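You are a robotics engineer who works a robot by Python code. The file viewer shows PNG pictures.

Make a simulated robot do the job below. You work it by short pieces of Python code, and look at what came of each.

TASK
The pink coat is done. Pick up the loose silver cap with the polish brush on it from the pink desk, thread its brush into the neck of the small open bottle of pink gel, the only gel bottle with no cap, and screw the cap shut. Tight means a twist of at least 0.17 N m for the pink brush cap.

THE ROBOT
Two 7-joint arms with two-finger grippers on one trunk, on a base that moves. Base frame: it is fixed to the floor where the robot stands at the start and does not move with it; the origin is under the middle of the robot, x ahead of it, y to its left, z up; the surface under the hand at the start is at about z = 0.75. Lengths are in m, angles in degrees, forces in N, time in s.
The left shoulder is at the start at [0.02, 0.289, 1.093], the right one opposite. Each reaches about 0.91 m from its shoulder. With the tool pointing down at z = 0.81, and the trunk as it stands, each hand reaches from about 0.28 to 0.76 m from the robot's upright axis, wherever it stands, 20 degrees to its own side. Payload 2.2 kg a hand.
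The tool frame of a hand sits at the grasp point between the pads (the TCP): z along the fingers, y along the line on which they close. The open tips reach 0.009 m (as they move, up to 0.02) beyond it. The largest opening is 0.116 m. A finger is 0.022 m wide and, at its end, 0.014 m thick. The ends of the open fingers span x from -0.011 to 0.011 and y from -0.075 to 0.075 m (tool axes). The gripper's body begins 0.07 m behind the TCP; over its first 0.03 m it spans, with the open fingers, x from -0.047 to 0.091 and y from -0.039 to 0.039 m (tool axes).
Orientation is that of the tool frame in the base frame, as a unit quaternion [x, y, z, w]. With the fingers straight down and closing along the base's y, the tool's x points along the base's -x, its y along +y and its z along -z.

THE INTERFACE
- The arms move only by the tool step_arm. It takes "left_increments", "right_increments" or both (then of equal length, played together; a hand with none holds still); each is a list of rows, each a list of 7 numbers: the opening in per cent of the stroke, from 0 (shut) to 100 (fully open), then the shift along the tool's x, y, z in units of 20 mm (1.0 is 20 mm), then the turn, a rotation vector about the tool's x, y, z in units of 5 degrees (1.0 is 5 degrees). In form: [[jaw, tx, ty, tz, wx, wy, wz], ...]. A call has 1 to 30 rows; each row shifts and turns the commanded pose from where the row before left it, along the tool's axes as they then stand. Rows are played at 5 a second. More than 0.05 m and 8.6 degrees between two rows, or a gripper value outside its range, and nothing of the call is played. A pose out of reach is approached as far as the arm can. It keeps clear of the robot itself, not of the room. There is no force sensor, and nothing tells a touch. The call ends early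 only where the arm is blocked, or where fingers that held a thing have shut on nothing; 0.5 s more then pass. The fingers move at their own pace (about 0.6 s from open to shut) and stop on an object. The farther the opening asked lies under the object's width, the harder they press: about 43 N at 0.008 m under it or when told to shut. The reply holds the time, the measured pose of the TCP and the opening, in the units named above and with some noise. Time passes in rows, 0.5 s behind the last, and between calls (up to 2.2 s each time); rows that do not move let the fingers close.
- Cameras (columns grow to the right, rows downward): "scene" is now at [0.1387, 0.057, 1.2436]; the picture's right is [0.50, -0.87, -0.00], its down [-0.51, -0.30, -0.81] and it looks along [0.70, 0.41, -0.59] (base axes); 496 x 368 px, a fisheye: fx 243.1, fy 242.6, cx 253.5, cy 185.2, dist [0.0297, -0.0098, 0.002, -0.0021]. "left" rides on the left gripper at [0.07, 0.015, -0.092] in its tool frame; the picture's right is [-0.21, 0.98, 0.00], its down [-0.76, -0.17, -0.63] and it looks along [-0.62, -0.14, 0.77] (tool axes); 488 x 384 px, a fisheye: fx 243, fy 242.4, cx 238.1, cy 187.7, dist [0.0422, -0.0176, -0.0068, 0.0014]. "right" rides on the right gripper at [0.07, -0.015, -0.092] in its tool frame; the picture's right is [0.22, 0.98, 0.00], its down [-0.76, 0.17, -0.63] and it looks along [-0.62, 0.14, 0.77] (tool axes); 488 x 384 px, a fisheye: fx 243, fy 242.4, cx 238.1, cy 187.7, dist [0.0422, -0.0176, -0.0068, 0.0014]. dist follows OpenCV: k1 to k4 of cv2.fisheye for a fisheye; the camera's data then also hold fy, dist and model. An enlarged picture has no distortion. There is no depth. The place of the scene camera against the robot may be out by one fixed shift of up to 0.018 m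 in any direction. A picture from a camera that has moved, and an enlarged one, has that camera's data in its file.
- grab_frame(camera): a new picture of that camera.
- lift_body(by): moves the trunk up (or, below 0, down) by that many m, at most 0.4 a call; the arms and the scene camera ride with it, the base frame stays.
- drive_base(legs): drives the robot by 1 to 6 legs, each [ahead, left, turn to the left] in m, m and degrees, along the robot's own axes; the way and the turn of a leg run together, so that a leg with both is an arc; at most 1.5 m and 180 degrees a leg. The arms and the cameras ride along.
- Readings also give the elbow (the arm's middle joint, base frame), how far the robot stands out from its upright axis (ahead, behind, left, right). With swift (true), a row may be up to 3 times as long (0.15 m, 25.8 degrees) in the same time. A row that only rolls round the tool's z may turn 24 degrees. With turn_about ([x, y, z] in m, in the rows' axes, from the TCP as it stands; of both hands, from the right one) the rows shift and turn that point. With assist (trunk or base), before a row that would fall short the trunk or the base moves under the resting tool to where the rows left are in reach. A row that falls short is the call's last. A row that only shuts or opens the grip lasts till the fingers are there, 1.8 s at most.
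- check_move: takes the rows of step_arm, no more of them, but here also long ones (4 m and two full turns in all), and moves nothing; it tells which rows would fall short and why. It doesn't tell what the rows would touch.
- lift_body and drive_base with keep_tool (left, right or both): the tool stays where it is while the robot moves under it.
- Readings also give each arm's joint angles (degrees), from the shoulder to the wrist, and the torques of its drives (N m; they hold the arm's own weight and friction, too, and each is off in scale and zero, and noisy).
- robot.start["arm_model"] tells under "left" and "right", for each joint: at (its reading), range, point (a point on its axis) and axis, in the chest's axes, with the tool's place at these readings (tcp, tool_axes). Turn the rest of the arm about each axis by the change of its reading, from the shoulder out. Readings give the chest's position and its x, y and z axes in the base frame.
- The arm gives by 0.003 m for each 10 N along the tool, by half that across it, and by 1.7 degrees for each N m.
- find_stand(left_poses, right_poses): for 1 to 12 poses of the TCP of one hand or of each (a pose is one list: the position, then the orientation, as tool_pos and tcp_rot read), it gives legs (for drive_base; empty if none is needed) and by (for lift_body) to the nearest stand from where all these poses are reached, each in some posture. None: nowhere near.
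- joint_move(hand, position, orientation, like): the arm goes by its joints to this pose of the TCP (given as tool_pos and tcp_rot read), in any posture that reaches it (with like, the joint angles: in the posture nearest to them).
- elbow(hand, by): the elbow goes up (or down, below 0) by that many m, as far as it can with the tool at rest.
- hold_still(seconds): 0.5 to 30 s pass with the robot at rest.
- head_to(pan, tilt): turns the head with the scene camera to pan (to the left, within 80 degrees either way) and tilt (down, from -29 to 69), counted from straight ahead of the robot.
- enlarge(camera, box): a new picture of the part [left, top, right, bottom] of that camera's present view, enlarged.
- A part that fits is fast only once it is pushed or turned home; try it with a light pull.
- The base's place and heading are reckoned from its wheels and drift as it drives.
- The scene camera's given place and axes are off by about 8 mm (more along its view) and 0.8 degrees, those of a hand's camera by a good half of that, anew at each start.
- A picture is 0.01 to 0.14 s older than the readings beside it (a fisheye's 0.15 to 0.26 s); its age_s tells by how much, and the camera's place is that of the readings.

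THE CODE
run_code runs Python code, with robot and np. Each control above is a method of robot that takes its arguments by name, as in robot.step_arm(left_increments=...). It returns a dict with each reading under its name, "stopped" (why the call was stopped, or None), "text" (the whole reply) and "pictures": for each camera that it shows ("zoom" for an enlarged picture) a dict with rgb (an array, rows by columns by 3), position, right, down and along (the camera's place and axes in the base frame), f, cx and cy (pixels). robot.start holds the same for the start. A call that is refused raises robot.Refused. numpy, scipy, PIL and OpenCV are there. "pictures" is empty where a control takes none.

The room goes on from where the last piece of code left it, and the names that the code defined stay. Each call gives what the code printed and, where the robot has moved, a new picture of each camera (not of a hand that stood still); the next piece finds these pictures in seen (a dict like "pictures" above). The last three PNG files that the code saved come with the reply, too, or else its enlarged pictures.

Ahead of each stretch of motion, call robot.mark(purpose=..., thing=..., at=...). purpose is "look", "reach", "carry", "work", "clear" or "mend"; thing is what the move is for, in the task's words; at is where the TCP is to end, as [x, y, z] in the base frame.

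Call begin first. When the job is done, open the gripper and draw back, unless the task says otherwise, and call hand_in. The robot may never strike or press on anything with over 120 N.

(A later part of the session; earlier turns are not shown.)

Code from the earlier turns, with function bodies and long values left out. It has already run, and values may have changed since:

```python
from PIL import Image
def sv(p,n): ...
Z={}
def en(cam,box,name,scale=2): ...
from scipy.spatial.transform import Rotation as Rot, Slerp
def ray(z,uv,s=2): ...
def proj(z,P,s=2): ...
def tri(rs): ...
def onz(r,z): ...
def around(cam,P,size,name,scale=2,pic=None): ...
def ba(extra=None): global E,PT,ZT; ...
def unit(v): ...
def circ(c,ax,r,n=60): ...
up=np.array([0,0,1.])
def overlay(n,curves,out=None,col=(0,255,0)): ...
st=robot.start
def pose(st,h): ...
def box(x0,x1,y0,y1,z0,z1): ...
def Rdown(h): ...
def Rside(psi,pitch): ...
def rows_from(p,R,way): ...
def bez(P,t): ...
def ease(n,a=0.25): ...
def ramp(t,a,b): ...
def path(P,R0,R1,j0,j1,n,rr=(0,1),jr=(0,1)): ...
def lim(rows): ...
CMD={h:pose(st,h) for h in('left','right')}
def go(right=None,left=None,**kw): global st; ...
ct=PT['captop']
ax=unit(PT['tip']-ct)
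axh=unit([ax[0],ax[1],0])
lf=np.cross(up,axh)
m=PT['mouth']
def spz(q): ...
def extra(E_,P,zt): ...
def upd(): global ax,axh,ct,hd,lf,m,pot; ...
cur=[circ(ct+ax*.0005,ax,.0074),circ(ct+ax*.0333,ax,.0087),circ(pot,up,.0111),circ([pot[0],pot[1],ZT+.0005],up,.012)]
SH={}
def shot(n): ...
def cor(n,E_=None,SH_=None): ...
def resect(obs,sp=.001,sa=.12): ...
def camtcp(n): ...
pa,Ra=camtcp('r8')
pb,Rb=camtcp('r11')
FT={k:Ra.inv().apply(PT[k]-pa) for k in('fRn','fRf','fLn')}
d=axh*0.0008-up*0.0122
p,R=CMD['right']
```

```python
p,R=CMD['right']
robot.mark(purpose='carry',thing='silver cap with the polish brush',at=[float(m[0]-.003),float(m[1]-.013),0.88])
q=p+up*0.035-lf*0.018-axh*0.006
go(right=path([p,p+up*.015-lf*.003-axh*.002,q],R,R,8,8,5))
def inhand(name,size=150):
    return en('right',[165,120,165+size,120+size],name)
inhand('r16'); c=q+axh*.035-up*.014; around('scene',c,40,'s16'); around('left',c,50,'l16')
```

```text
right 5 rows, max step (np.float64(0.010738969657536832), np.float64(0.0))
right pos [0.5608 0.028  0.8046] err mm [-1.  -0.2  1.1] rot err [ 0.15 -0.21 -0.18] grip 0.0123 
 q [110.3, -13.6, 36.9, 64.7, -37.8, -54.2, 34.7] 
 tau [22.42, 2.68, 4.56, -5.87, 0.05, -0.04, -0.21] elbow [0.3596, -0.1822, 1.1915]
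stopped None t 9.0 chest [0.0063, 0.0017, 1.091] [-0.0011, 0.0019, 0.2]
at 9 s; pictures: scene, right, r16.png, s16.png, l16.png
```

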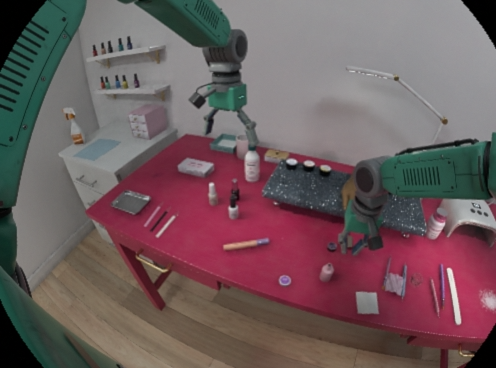

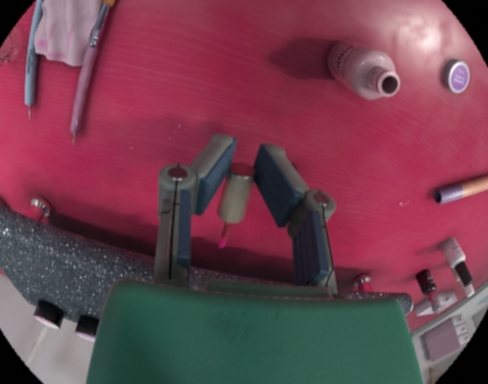

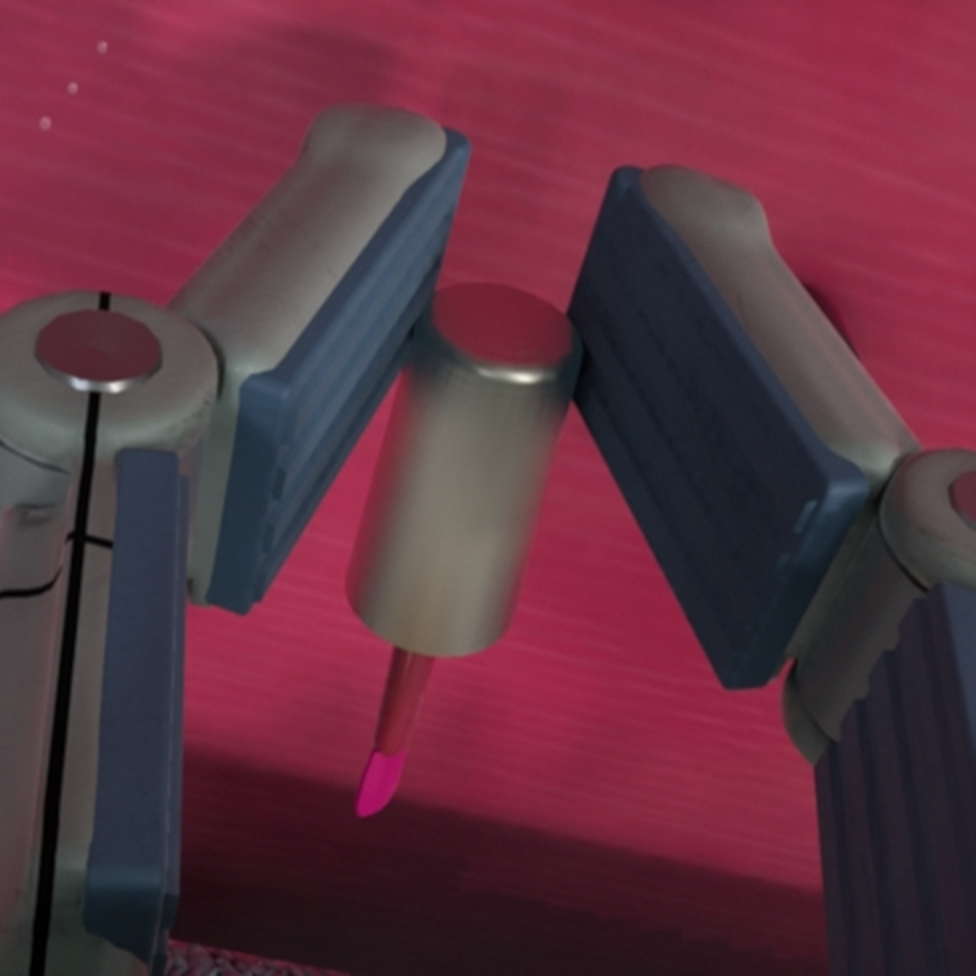

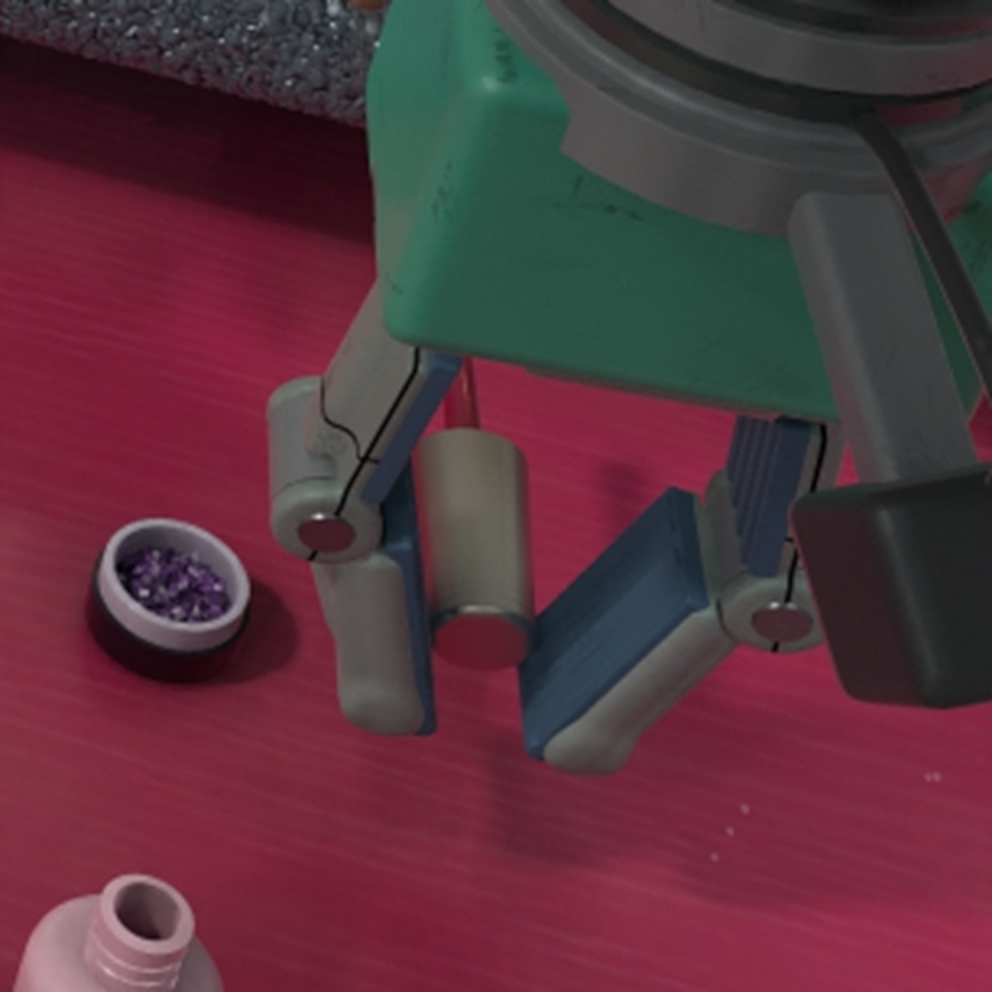

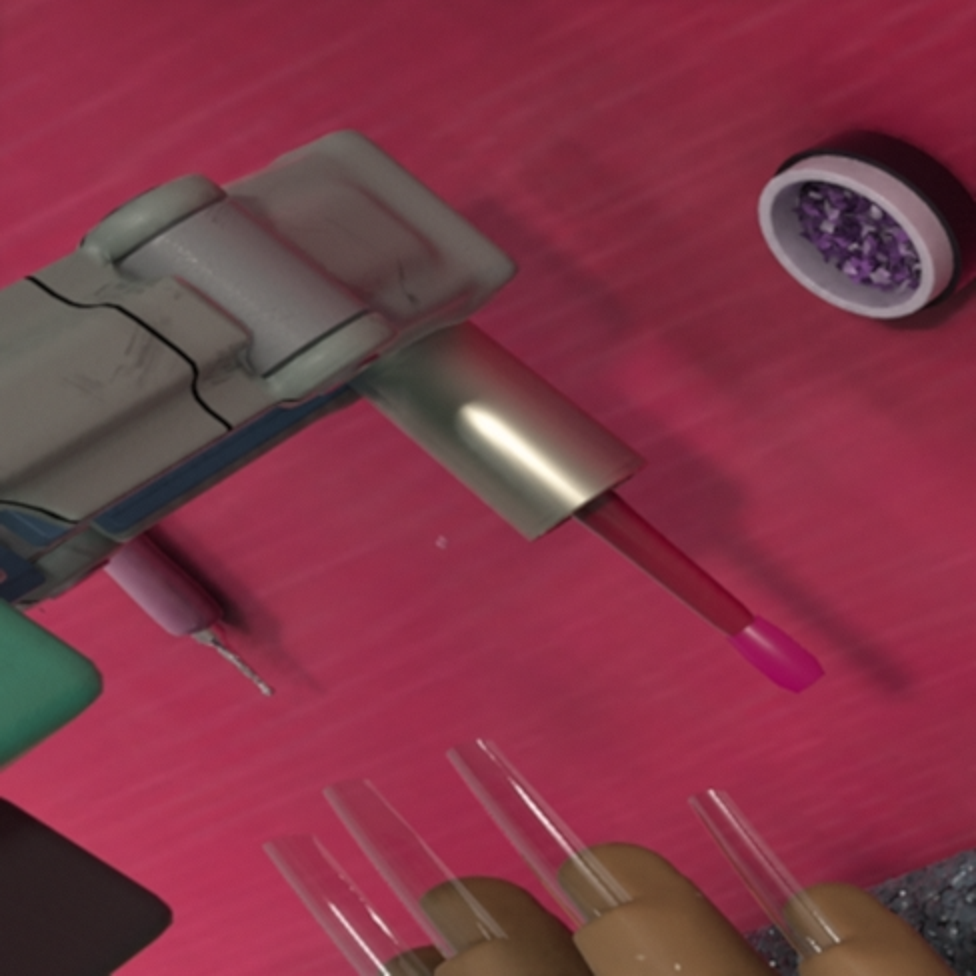

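```python
resect([('s16',(147,912),'mouth'),('s16',(714,857),'T1'),('s16',(744,808),'T2'),('s16',(932,777),'T3'),('s16',(175,575),'pot')])
resect([('l16',(842,245),'pot'),('l16',(441,541),'T3'),('l16',(267,690),'ball2')])
Z['rf16']=robot.grab_frame(camera='right')['pictures']['right']
resect([('r16',(102,47),'T1'),('r16',(45,123),'T2'),('rf16',(389.5*2+.5,85*2+.5),'mouth')])
pb,Rb=camtcp('r16'); print(pb,CMD['right'][0],np.degrees((Rb*CMD['right'][1].inv()).as_rotvec()))
H={}
for name,o in (('top',[('r16',(503,326)),('s16',(481,640))]),('bb',[('r16',(390,750)),('l16',(743,629))]),('tip',[('r16',(371,811)),('l16',(811,681))])):
    q,e=tri([ray(cor(n),uv) for n,uv in o]); H[name]=Rb.inv().apply(q-pb); print(name,q,H[name]*1e3,e*1e3)
print(unit(H['tip']-H['top']),unit(H['bb']-H['top']),np.linalg.norm(H['tip']-H['top']))
AM=robot.start['arm_model']
def fk(h,q):
    M=AM[h]; R=Rot.identity(); t=np.zeros(3); ps=[];axs=[]
    for i in range(7):
        a=R.apply(M['axis'][i]); c=R.apply(M['point'][i])+t; ps.append(c); axs.append(a)
        D=Rot.from_rotvec(unit(a)*np.radians(q[i]-M['at'][i])); R=D*R; t=D.apply(t-c)+c
    C=Rot.from_matrix(np.array(st['chest axes']).T); c0=np.array(st['chest position'])
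    return C.apply(R.apply(M['tcp'])+t)+c0, C*R*Rot.from_matrix(np.array(M['tool_axes']).T), C.apply(ps)+c0, C.apply(axs)
print(fk('right',st['right_joint angles'])[0])
def sim(h,way,q=None,show=3):
    q=np.array(st[h+'_joint angles'] if q is None else q,float); out=[]
    for k,(P,S,j) in enumerate(way):
        for it in range(15):
            p,R,ps,axs=fk(h,q); e=np.r_[P-p,(S*R.inv()).as_rotvec()]
            J=np.vstack([np.cross(axs,p-ps).T,axs.T]); q=q+np.degrees(J.T@np.linalg.solve(J@J.T+1e-5*np.eye(6),e))
        out.append(q.copy())
        if show and(k%show==0 or k==len(way)-1): print(k,q.round(0),'tcp',p.round(3),'wrist',ps[5].round(3),'elbow',ps[3].round(3))
    return out
p,R=CMD['right']
for psi in(70,90):
    R1=Rside(psi,0); P1=m+up*.012-R1.apply(H['tip'])
    way=path([p,p+[-.005,-.03,.10],P1+[0,-.03,.05],P1],R,R1,8,8,26,rr=(0.03,.97))
    print(psi,lim(rows_from(p,R,way))); sim('right',way)
    print(robot.check_move(right_increments=rows_from(p,R,way))['text'])
```

```text
resect s [-0.58  0.32  0.01] [ 0.01  0.03 -0.05] cost 1.27
resect l [ 2.03 -0.46 -0.48] [-0.1  -0.13  0.03] cost 8.61
resect r [ 0.08  0.37 -0.27] [-0.08  0.05 -0.11] cost 1.07
[0.5615 0.028  0.805 ] [0.5618 0.0282 0.8035] [ 0.006  -0.4046 -0.0471]
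top [0.5652 0.0304 0.7889] [-4.1411  1.3714 16.1797] [0.0244 0.0244]
bb [0.6187 0.0459 0.7942] [-59.8221   1.6196  11.2358] [0.3614 0.3614]
tip [0.629  0.0488 0.7945] [-70.577    1.5937  11.0373] [0.7098 0.7098]
[-0.997   0.0033 -0.0772] [-0.9961  0.0044 -0.0884] 0.06663500797566632
[0.5586 0.0262 0.8075]
70 (np.float64(0.011452366779663848), np.float64(7.118265955057041))
0 [109. -14.  37.  63. -38. -55.  34.] tcp [0.562 0.028 0.805] wrist [0.562 0.028 1.013] elbow [ 0.36  -0.182  1.183]
3 [110. -10.  40.  64. -34. -57.  35.] tcp [0.559 0.022 0.827] wrist [0.573 0.005 1.034] elbow [ 0.364 -0.206  1.193]
6 [110.  -1.  45.  67. -24. -58.  39.] tcp [0.55  0.016 0.859] wrist [ 0.591 -0.047  1.052] elbow [ 0.371 -0.259  1.196]
9 [109.   8.  49.  73. -15. -54.  45.] tcp [0.535 0.014 0.884] wrist [ 0.589 -0.098  1.05 ] elbow [ 0.373 -0.315  1.191]
12 [106.  17.  54.  82.  -6. -45.  50.] tcp [0.518 0.017 0.9  ] wrist [ 0.567 -0.138  1.029] elbow [ 0.369 -0.37   1.173]
15 [100.  25.  60.  92.   3. -32.  52.] tcp [0.502 0.024 0.907] wrist [ 0.528 -0.163  0.993] elbow [ 0.361 -0.419  1.135]
18 [ 86.  32.  72. 101.  12. -17.  49.] tcp [0.488 0.033 0.905] wrist [ 0.479 -0.17   0.95 ] elbow [ 0.344 -0.458  1.062]
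21 [ 62.  34.  93. 107.  17.  -3.  42.] tcp [0.48  0.044 0.894] wrist [ 0.427 -0.157  0.905] elbow [ 0.305 -0.468  0.947]
24 [ 50.  32. 104. 108.  16.   2.  40.] tcp [0.478 0.051 0.884] wrist [ 0.407 -0.144  0.884] elbow [ 0.277 -0.456  0.89 ]
25 [ 50.  32. 104. 108.  16.   2.  40.] tcp [0.478 0.051 0.883] wrist [ 0.407 -0.144  0.883] elbow [ 0.277 -0.455  0.89 ]
every row is in reach
90 (np.float64(0.011425214793733903), np.float64(6.472957577854281))
0 [109. -14.  37.  63. -38. -55.  34.] tcp [0.562 0.028 0.805] wrist [0.562 0.028 1.013] elbow [ 0.36  -0.182  1.183]
3 [110. -10.  40.  63. -34. -59.  34.] tcp [0.559 0.022 0.827] wrist [0.575 0.008 1.034] elbow [ 0.364 -0.203  1.19 ]
6 [109.  -3.  45.  62. -24. -64.  37.] tcp [0.55  0.015 0.859] wrist [ 0.601 -0.035  1.054] elbow [ 0.372 -0.244  1.188]
9 [107.   4.  49.  65. -15. -65.  43.] tcp [0.536 0.014 0.884] wrist [ 0.61  -0.08   1.054] elbow [ 0.377 -0.287  1.181]
12 [105.  11.  53.  71.  -6. -61.  48.] tcp [0.52  0.017 0.9  ] wrist [ 0.602 -0.118  1.034] elbow [ 0.377 -0.332  1.167]
15 [101.  18.  57.  79.   3. -53.  52.] tcp [0.504 0.023 0.907] wrist [ 0.578 -0.147  1.   ] elbow [ 0.374 -0.375  1.142]
18 [ 94.  24.  62.  87.  12. -43.  52.] tcp [0.491 0.032 0.905] wrist [ 0.542 -0.163  0.956] elbow [ 0.366 -0.412  1.1  ]
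21 [ 82.  29.  71.  93.  22. -32.  48.] tcp [0.484 0.043 0.894] wrist [ 0.5   -0.164  0.908] elbow [ 0.351 -0.437  1.038]
24 [ 76.  29.  76.  95.  27. -28.  45.] tcp [0.482 0.049 0.884] wrist [ 0.482 -0.158  0.884] elbow [ 0.342 -0.441  1.004]
25 [ 76.  29.  76.  94.  27. -28.  45.] tcp [0.482 0.05  0.883] wrist [ 0.482 -0.158  0.883] elbow [ 0.342 -0.44   1.003]
every row is in reach
at 9 s; pictures: scene
```

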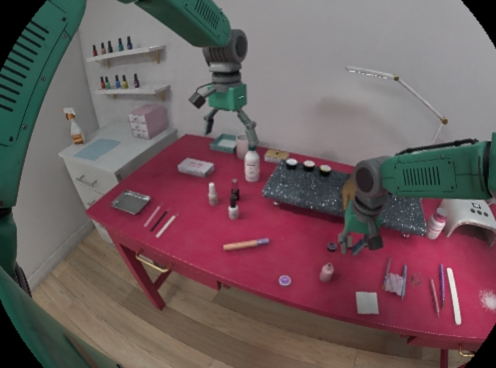

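```python
a_t=unit(unit(H['tip']-H['top'])+unit(H['bb']-H['top']))
def align(R,a_t,target=-up):
    a=R.apply(a_t); c=np.cross(a,target); return Rot.from_rotvec(unit(c)*np.arcsin(np.linalg.norm(c)))*R
PSI=78
p,R=CMD['right']
R1=align(Rside(PSI,0),a_t); P1=m+up*.010-R1.apply(H['tip'])
way=path([p,p+[-.005,-.015,.09],P1+[0.005,-.01,.035],P1],R,R1,8,8,26,rr=(0.03,.95))
for w in way[::2]+[way[-1]]: print(w[0],'tip',w[0]+w[1].apply(H['tip']),'wrist',w[0]+w[1].apply([0,0,-.2076]))
print(lim(rows_from(p,R,way)),robot.check_move(right_increments=rows_from(p,R,way+[(P1-up*.055,R1,8)]))['text'])
for uv in((100,205),(500,240),(900,270)): print('edge',onz(ray(cor('r3'),uv),ZT))
```

```text
[0.5617 0.0279 0.805 ] tip [0.6291 0.0488 0.794 ] wrist [0.5617 0.0279 1.0126]
[0.5606 0.0262 0.8162] tip [0.6283 0.0453 0.8038] wrist [0.5665 0.0206 1.0237]
[0.557  0.0241 0.8342] tip [0.6248 0.0364 0.8156] wrist [ 0.5846 -0.006   1.0378]
[0.5502 0.0231 0.8528] tip [0.6162 0.0281 0.8258] wrist [ 0.5988 -0.0388  1.0449]
[0.5414 0.0233 0.8681] tip [0.6032 0.0227 0.8323] wrist [ 0.6041 -0.0716  1.0418]
[0.5312 0.0248 0.8801] tip [0.5869 0.0204 0.8355] wrist [ 0.5999 -0.1018  1.0296]
[0.5204 0.0271 0.8887] tip [0.5683 0.0212 0.836 ] wrist [ 0.5867 -0.128   1.0097]
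[0.5095 0.03   0.8939] tip [0.5485 0.025  0.8343] wrist [ 0.5652 -0.1485  0.984 ]
[0.4993 0.0334 0.896 ] tip [0.5288 0.0314 0.8309] wrist [ 0.5367 -0.1622  0.9544]
[0.4905 0.037  0.8948] tip [0.5105 0.04   0.8263] wrist [ 0.5031 -0.1683  0.9229]
[0.4838 0.0405 0.8906] tip [0.495  0.0502 0.8207] wrist [ 0.4671 -0.1664  0.8919]
[0.4801 0.0432 0.8848] tip [0.4849 0.0594 0.8154] wrist [ 0.4371 -0.1592  0.8676]
[0.479  0.0446 0.8807] tip [0.4838 0.0608 0.8113] wrist [ 0.436  -0.1578  0.8635]
[0.4789 0.0447 0.8801] tip [0.4837 0.0609 0.8107] wrist [ 0.4359 -0.1576  0.8629]
(np.float64(0.010059940304543824), np.float64(7.1082254320951215)) every row is in reach
edge [ 0.4287 -0.1761  0.7496]
edge [0.3984 0.0441 0.7496]
edge [0.3633 0.2786 0.7496]
at 9 s; pictures: scene
```

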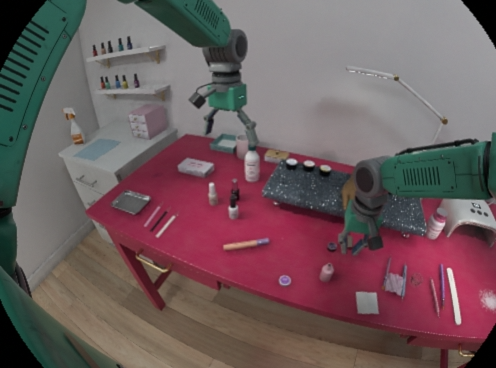

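```python
nail,e=tri([ray(cor('l6'),(677,848)),ray(cor('r3'),(369,603))]); print('nail',nail,e)
dmin=min(np.linalg.norm(w[0]+w[1].apply(H['tip'])-nail) for w in way); print(dmin); assert dmin>0.02
go(right=way)
inhand('r17'); around('scene',m+up*.035,44,'s17'); around('left',m+up*.04,54,'l17')
```

```text
nail [0.6145 0.035  0.8316] [0.0039 0.0039]
0.009202486113089376
Traceback (most recent call last):
  File "code24", line 2, in <module>
    dmin=min(np.linalg.norm(w[0]+w[1].apply(H['tip'])-nail) for w in way); print(dmin); assert dmin>0.02
                                                                                               ^^^^^^^^^
AssertionError
at 9 s; pictures: none, as the robot has not moved
```

```python
en('scene',[335,185,385,235],'s18')
for c,n,s in(('left','l18',56),): en('left',[34,160,90,216],n)
overlay('r3',[],'o1.png'); Image.open('o1.png').crop((250,550,450,750)).resize((1000,1000),Image.BICUBIC).save('o1.png')
```

```text
at 9 s; pictures: s18.png, l18.png, o1.png
```

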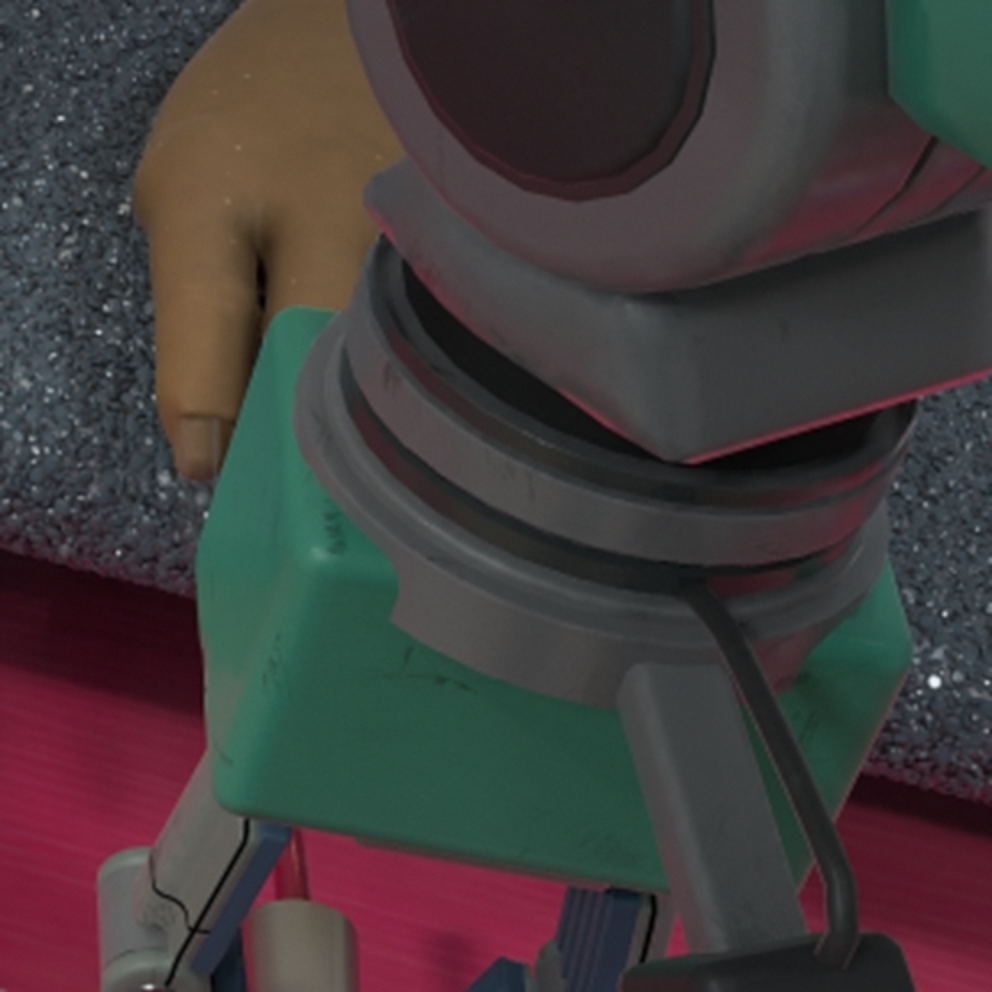

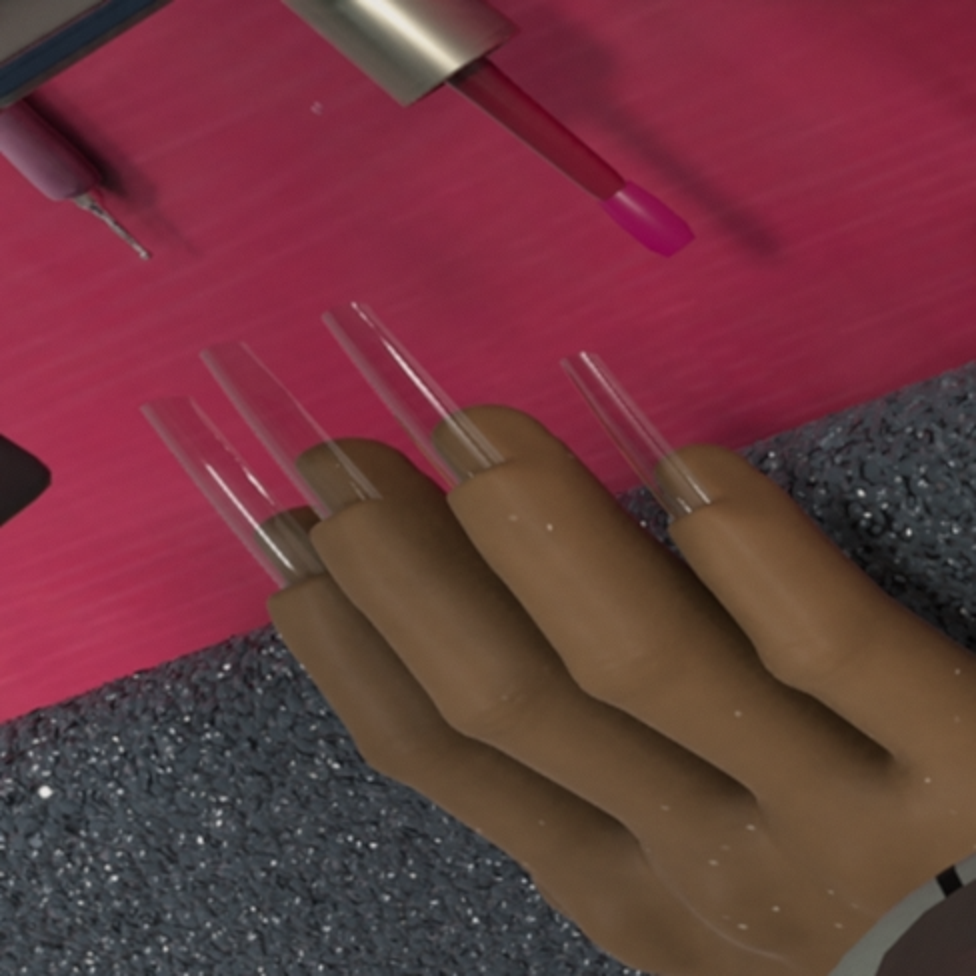

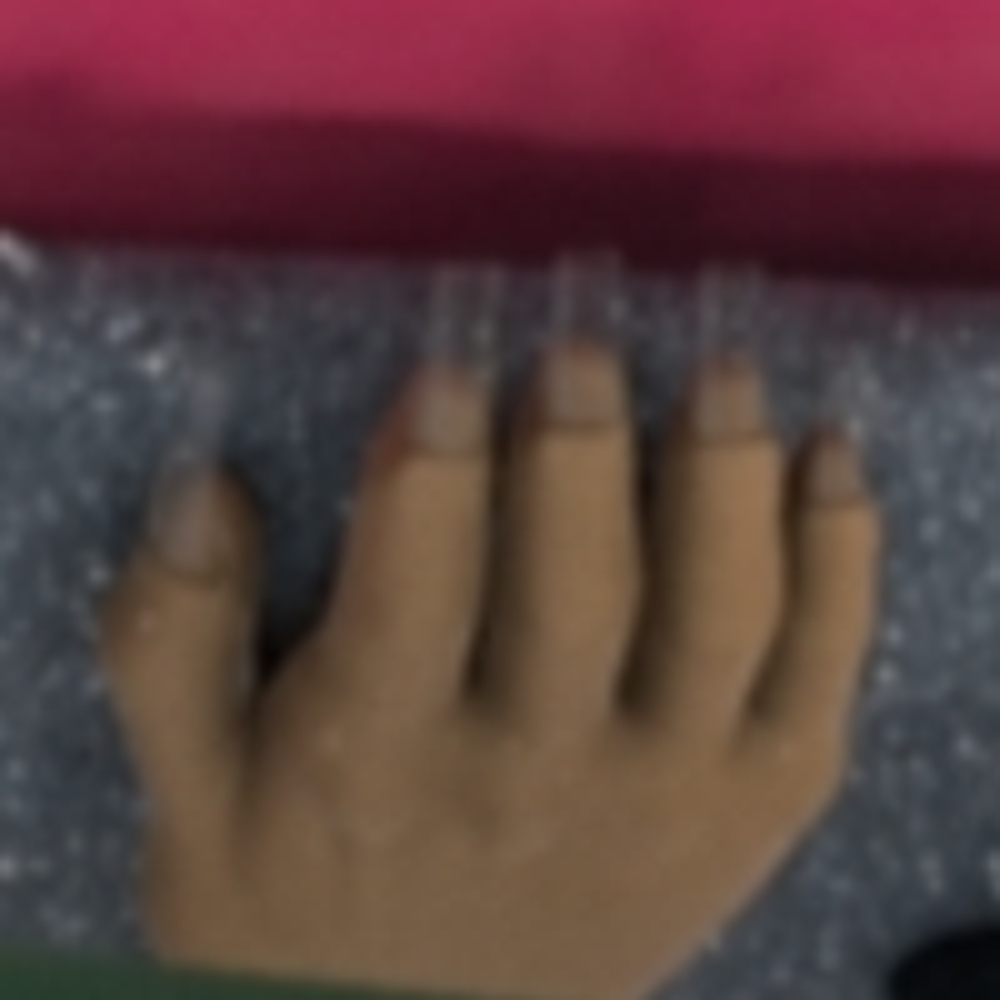

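```python
nails=[]
for nm,o in (('ring',[('l18',(346,306)),('r3',(250+732/5,550+262/5)),('s1',(745,114))]),('middle',[('l18',(222,346)),('r3',(250+590/5,550+252/5)),('s1',(882,153))]),('index',[('l18',(166,400)),('r3',(250+470/5,550+265/5))]),('little',[('l18',(580,354)),('r3',(250+840/5,550+360/5))])):
    q,e=tri([ray(cor(n),uv) for n,uv in o]); nails.append(q); print(nm,q,e*1e3)
def capclear(way):
    best=9
    for w in way:
        for t in np.linspace(0,1,10):
            c=w[0]+w[1].apply(H['top']*(1-t)+H['tip']*t)
            best=min(best,min(np.linalg.norm(c-n) for n in nails)-(.009 if t<.5 else .003))
    return best
print('now',capclear([(p,R,8)]),'old path',capclear(way))
way=path([p,p+[-.055,-.012,.005],p+[-.055,-.02,.10],P1+[0.005,-.005,.04],P1],R,R1,8,8,28,rr=(0.08,.96))
for w in way[::2]+[way[-1]]: print(w[0],'tip',w[0]+w[1].apply(H['tip']),'cam',w[0]+w[1].apply([.08,-.017,-.085]),'clear',round(capclear([w]),4),'finger-bottle',min(np.linalg.norm(w[0]+w[1].apply([x,y,z])-m) for x in(-.011,.011) for y,z in((.022,.02),(.037,-.02))).round(3))
print(lim(rows_from(p,R,way)),robot.check_move(right_increments=rows_from(p,R,way+[(P1-up*.055,R1,8)]))['text'])
```

```text
ring [0.6074 0.0484 0.8392] [0.3978 0.1264 0.5119]
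middle [0.6083 0.0288 0.8403] [0.1397 0.1817 0.3111]
index [0.6138 0.0142 0.8405] [0.058 0.058]
little [0.6224 0.0708 0.8385] [1.2134 1.2134]
now 0.04331495348526427 old path 0.00794198704362075
[0.5607 0.0279 0.8036] tip [0.6282 0.0488 0.7926] cam [ 0.4885 -0.0104  0.8886] clear 0.0435 finger-bottle 0.061
[0.553  0.0262 0.8053] tip [0.6205 0.0471 0.7942] cam [ 0.4808 -0.0121  0.8903] clear 0.0431 finger-bottle 0.055
[0.5412 0.0233 0.8114] tip [0.609  0.0413 0.798 ] cam [ 0.471  -0.0151  0.8981] clear 0.0389 finger-bottle 0.045
[0.5293 0.0206 0.8232] tip [0.5969 0.0309 0.8024] cam [ 0.4655 -0.0192  0.914 ] clear 0.0367 finger-bottle 0.035
[0.5198 0.0191 0.8382] tip [0.5849 0.0226 0.8091] cam [ 0.4626 -0.0236  0.9321] clear 0.0366 finger-bottle 0.04
[0.5121 0.019  0.8541] tip [0.5727 0.0174 0.8164] cam [ 0.4614 -0.0279  0.9497] clear 0.0414 finger-bottle 0.055
[0.5057 0.0204 0.8693] tip [0.56   0.0156 0.8232] cam [ 0.4608 -0.0317  0.9652] clear 0.05 finger-bottle 0.07
[0.5    0.0231 0.8823] tip [0.5466 0.0172 0.8285] cam [ 0.4602 -0.0349  0.977 ] clear 0.0609 finger-bottle 0.081
[0.4949 0.027  0.892 ] tip [0.5328 0.0222 0.8316] cam [ 0.4589 -0.0374  0.984 ] clear 0.0734 finger-bottle 0.089
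[0.4902 0.0317 0.8975] tip [0.5188 0.03   0.832 ] cam [ 0.4565 -0.0392  0.9855] clear 0.087 finger-bottle 0.094
[0.4859 0.0366 0.898 ] tip [0.5052 0.04   0.8293] cam [ 0.453  -0.0404  0.9811] clear 0.1 finger-bottle 0.093
[0.4822 0.0409 0.8935] tip [0.4932 0.0508 0.8236] cam [ 0.4486 -0.0413  0.9712] clear 0.1115 finger-bottle 0.088
[0.48   0.0436 0.8863] tip [0.485  0.0596 0.8168] cam [ 0.4447 -0.0421  0.9592] clear 0.115 finger-bottle 0.079
[0.479  0.0446 0.8809] tip [0.4838 0.0608 0.8114] cam [ 0.4437 -0.0412  0.9536] clear 0.1155 finger-bottle 0.074
[0.4789 0.0447 0.8801] tip [0.4837 0.0609 0.8107] cam [ 0.4436 -0.0411  0.9528] clear 0.1156 finger-bottle 0.073
(np.float64(0.008970423345522553), np.float64(6.9014194225295515)) every row is in reach
at 9 s; pictures: scene
```

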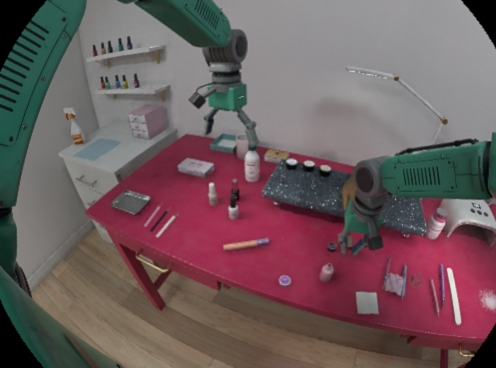

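```python
robot.mark(purpose='carry',thing='silver cap with the polish brush',at=P1.tolist())
go(right=way)
inhand('r17'); around('scene',m+up*.035,44,'s17'); around('left',m+up*.04,54,'l17')
```

```text
right 28 rows, max step (np.float64(0.008970423345522553), np.float64(6.9014194225295515))
right pos [0.479  0.0418 0.8826] err mm [ 0.1 -2.9  2.5] rot err [ 0.25  0.08 -0.12] grip 0.0123 
 q [57.5, 33.6, 95.1, 103.2, 26.5, -13.9, 34.2] 
 tau [17.46, 0.44, 9.66, 4.57, 0.15, -1.11, -0.13] elbow [0.2938, -0.4637, 0.9178]
stopped None t 15.3 chest [0.005, 0.0007, 1.0885] [-0.0011, 0.0019, 0.2]
at 15 s; pictures: scene, right, r17.png, s17.png, l17.png
```

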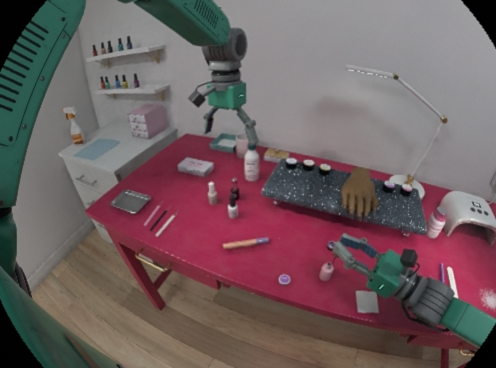

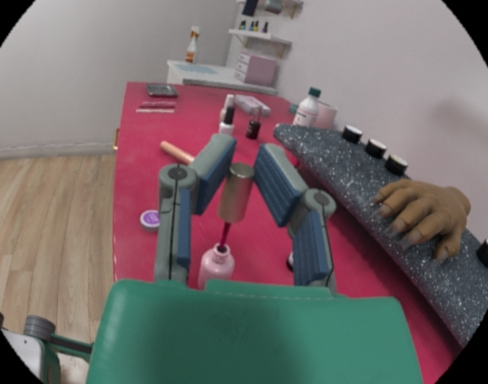

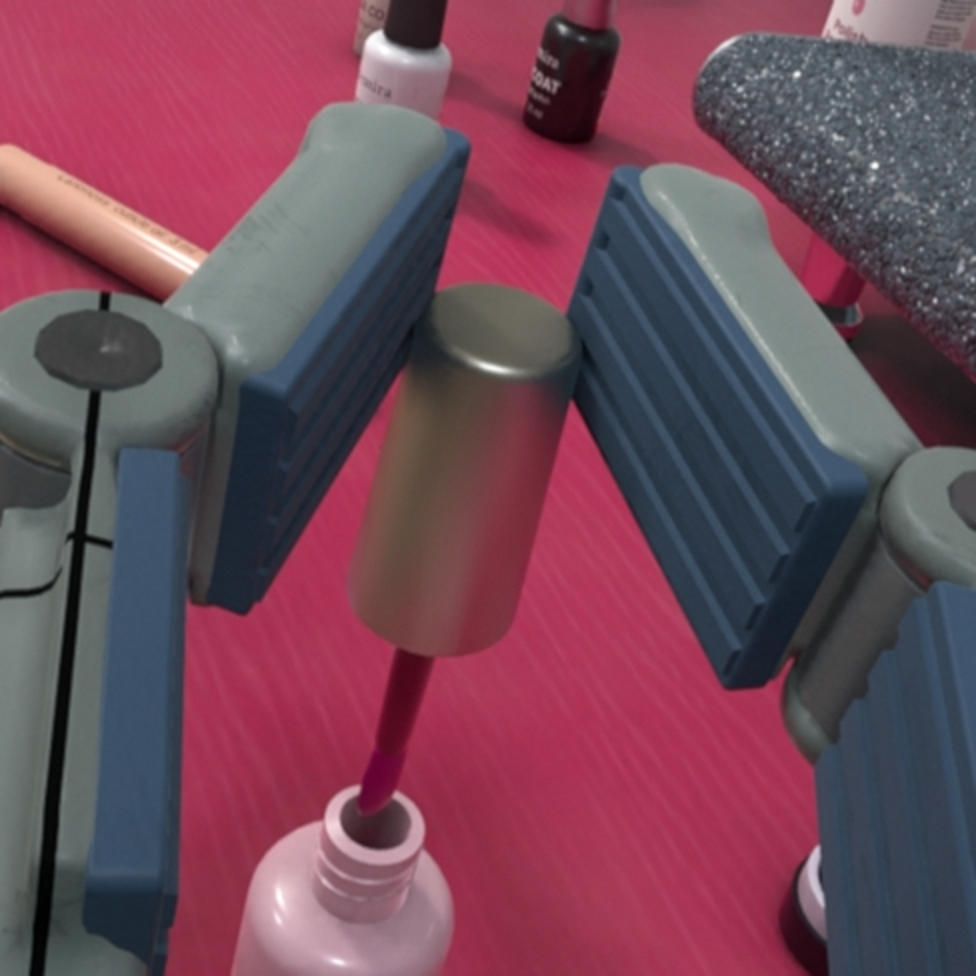

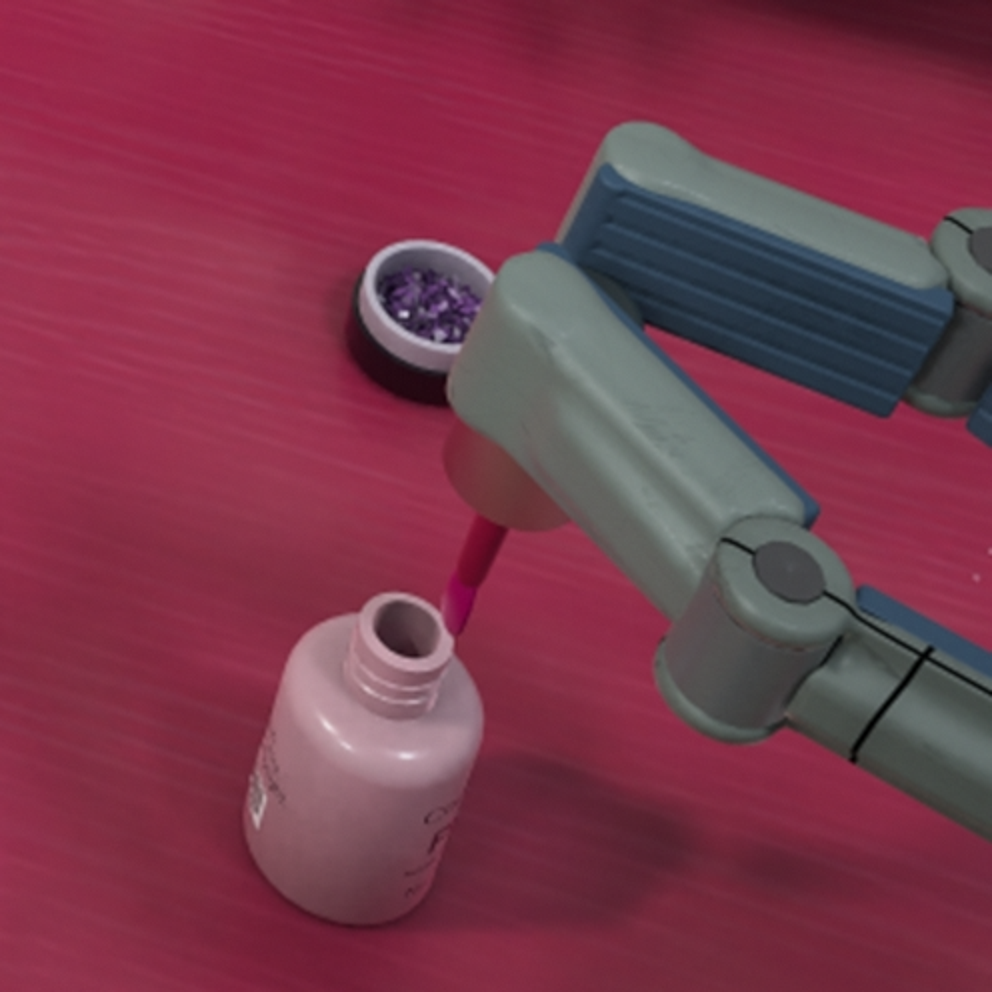

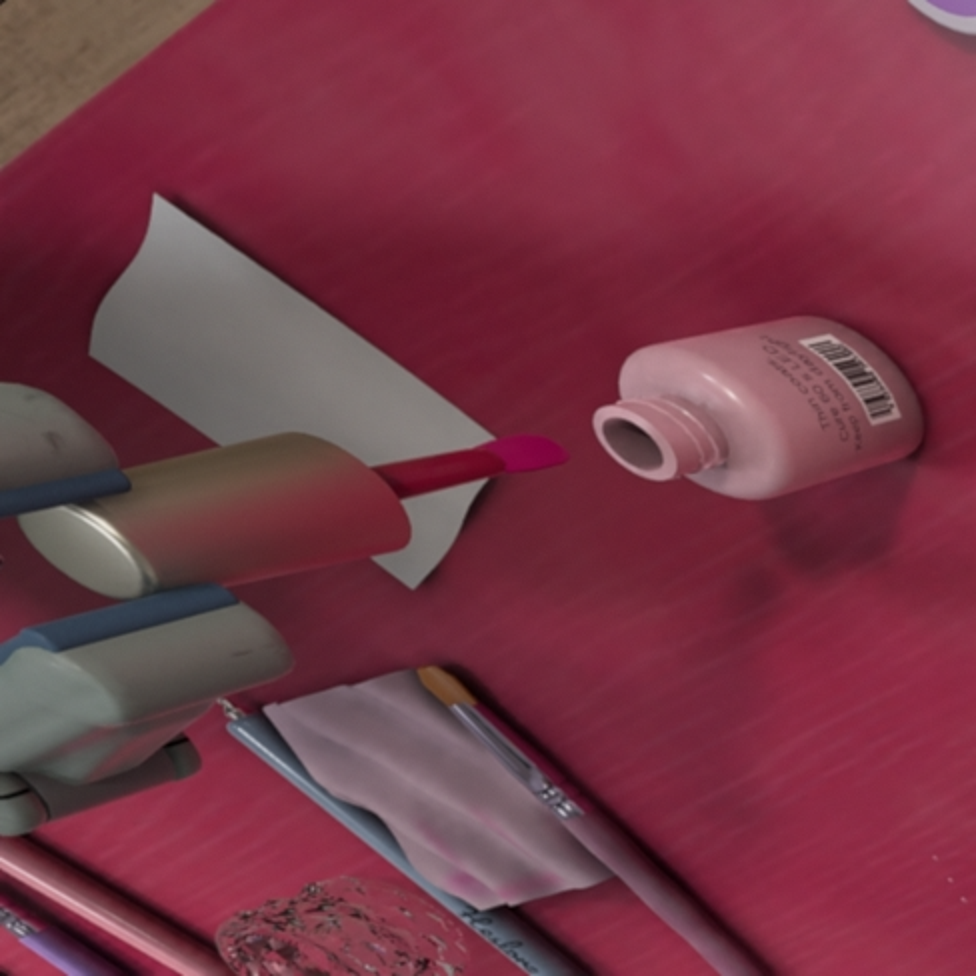

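```python
resect([('s17',(407,631),'mouth'),('s17',(976,577),'T1'),('s17',(432,297),'pot')],sp=.002)
resect([('l17',(634,444),'mouth'),('l17',(414,589),'w2'),('l17',(89,353),'w3'),('l17',(156,192),'w4'),('l17',(935,857),'T1'),('l17',(965,904),'T2')],sp=.002)
Z['rf17']=robot.grab_frame(camera='right')['pictures']['right']
print('raw pred mouth in r17',proj(cor('r17'),m))
en('right',[195,70,275,150],'r18')
for k in('blk','wht','slv'): print(k,proj(cor('r18'),PT[k]))
for name,o in (('bb',[('s17',(464,582)),('l17',(494,459))]),('tip',[('s17',(449,630)),('l17',(565,452))])):
    q,e=tri([ray(cor(n),uv) for n,uv in o]); print(name,(q-m)*1e3,e*1e3)
en('right',[200,222,246,268],'r19'); around('scene',m+up*.012,30,'s19')
```

```text
resect s [-0.94  1.12  1.52] [0.09 0.18 0.06] cost 6.3
resect l [ 0.36 -1.07  0.85] [ 0.06 -0.06 -0.16] cost 20.95
raw pred mouth in r17 [354.5395 839.2448]
blk [446.9337 491.354 ]
wht [442.6452 350.415 ]
slv [770.7468 471.9253]
bb [-3.145  -5.1509 19.0062] [0.3882 0.3882]
tip [-1.8264 -5.36    7.08  ] [0.5057 0.5057]
at 15 s; pictures: r18.png, r19.png, s19.png
```

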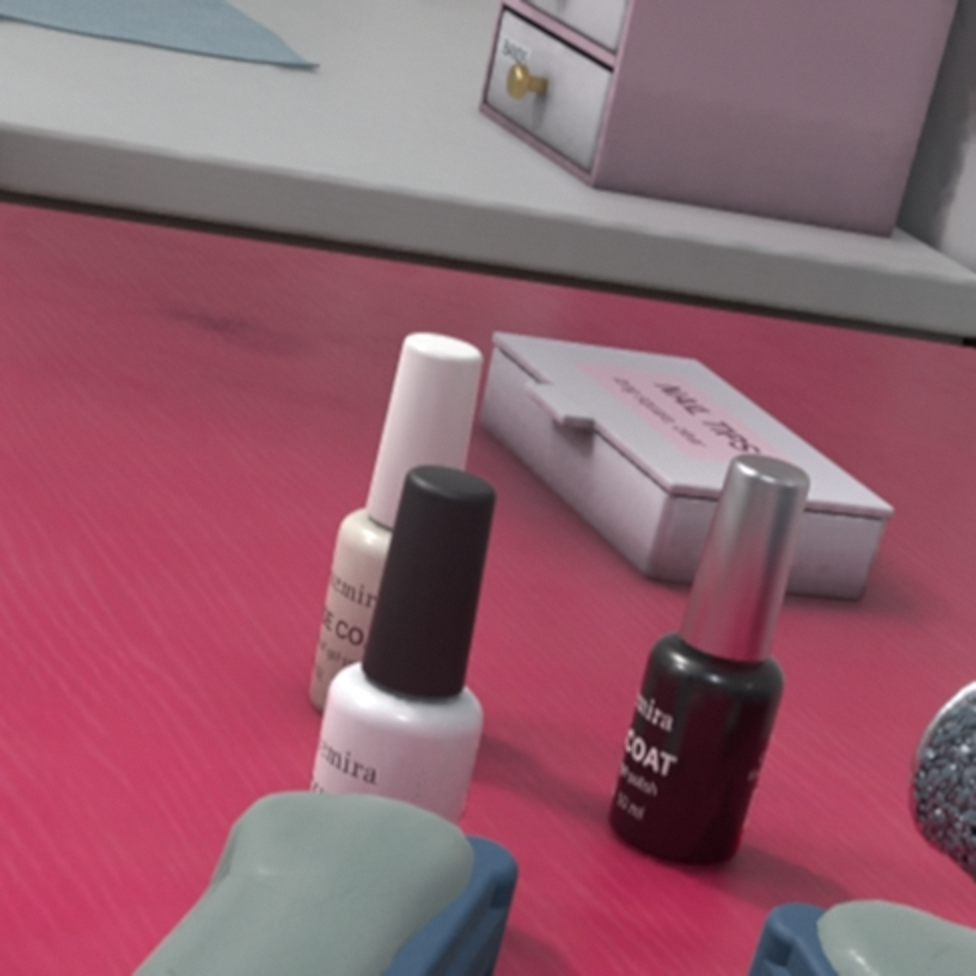

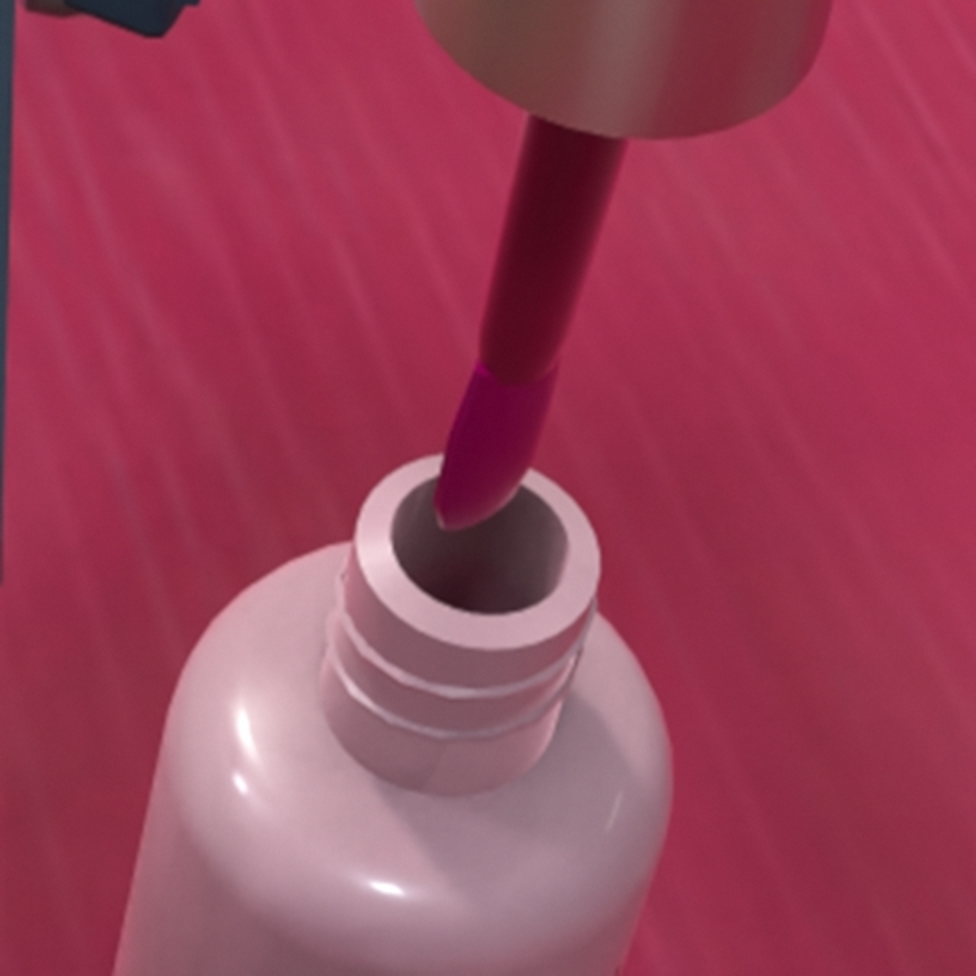

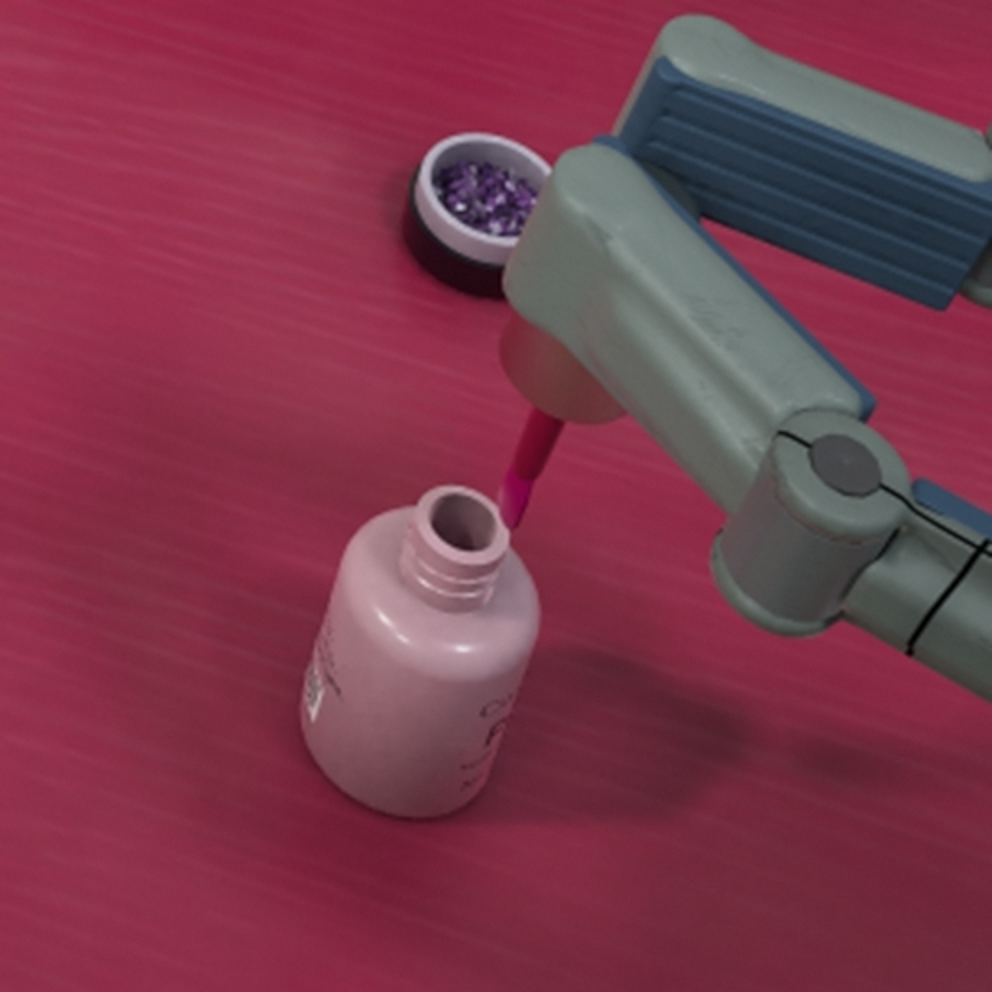

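```python
resect([('r19',(480,545),'mouth'),('r18',(451,483),'blk'),('r18',(443,346),'wht'),('r18',(771,469),'slv')],sp=.003,sa=.3)
for n,uv,k in [('l17',(634,444),'mouth'),('l17',(414,589),'w2'),('l17',(89,353),'w3'),('l17',(156,192),'w4'),('l17',(935,857),'T1'),('l17',(965,904),'T2'),('s17',(407,631),'mouth'),('s17',(976,577),'T1'),('s17',(432,297),'pot')]: print(n,k,proj(cor(n),PT[k])-uv)
def anchor(n,uv,P):
    o,d=ray(cor(n),uv); v=P-o; sh=v-d*(v@d); z=Z[n]; k=shot(n)
    SH[k]=SH.get(k,np.zeros(6))+np.r_[np.c_[z['right'],z['down'],z['along']].T@sh,0,0,0]
anchor('l17',(634,442),m); anchor('s17',(407,631),m); anchor('r19',(480,545),m)
W={}
for name,o in (('top',[('r17',(503,327)),('l17',(85,550))]),('bb',[('s17',(464,580)),('l17',(494,459)),('r19',(520,362))]),('tip',[('s17',(449,630)),('l17',(563,452)),('r19',(473,506))])):
    q,e=tri([ray(cor(n),uv) for n,uv in o]); W[name]=q; print(name,(q-m)*1e3,e*1e3)
pb,Rb=camtcp('r17'); print(pb,CMD['right'][0],np.degrees((Rb*CMD['right'][1].inv()).as_rotvec()))
for k in H: print(k,(pb+Rb.apply(H[k])-m)*1e3)
def capcur(top,a): return [circ(top+a*.0005,a,.0074),circ(top+a*.0333,a,.0087),circ(top+a*.056,a,.0018),np.array([top,top+a*.067])]
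def botcur(m): return [circ(m,up,.0062),circ(m,up,.0043),circ([m[0],m[1],m[2]-.0171],up,.0138),circ([m[0],m[1],m[2]-.0496],up,.0138)]
cur=capcur(W['top'],unit((W['tip']+W['bb'])/2-W['top']))+botcur(m)
for n in('r17','s17','l17'): overlay(n,cur,n+'.png')
```

```text
resect r [-4.34  2.89  0.04] [ 0.21  0.53 -0.12] cost 4.38
l17 mouth [ 0.739  -0.3765]
l17 w2 [-0.0468  0.6128]
l17 w3 [0.3064 0.0711]
l17 w4 [-0.0174 -0.4093]
l17 T1 [1.1067 2.2536]
l17 T2 [-0.818  -2.7594]
s17 mouth [-1.6788  0.2172]
s17 T1 [-0.9444 -0.6589]
s17 pot [ 2.2381 -0.4453]
top [-3.8608 -7.9905 76.06  ] [0.2046 0.2046]
bb [-2.8306 -5.1187 18.9608] [0.6342 0.5017 0.2088]
tip [-2.3001 -4.8155  7.9759] [0.793  1.1069 0.6139]
[0.476  0.0403 0.8776] [0.4789 0.0447 0.8801] [ 0.3791 -0.4147 -0.4514]
top [-2.8027 -4.8086 74.2702]
bb [-2.4346 -4.7556 18.3709]
tip [-2.2733 -3.9939  7.6423]
at 15 s; pictures: r17.png, s17.png, l17.png
```

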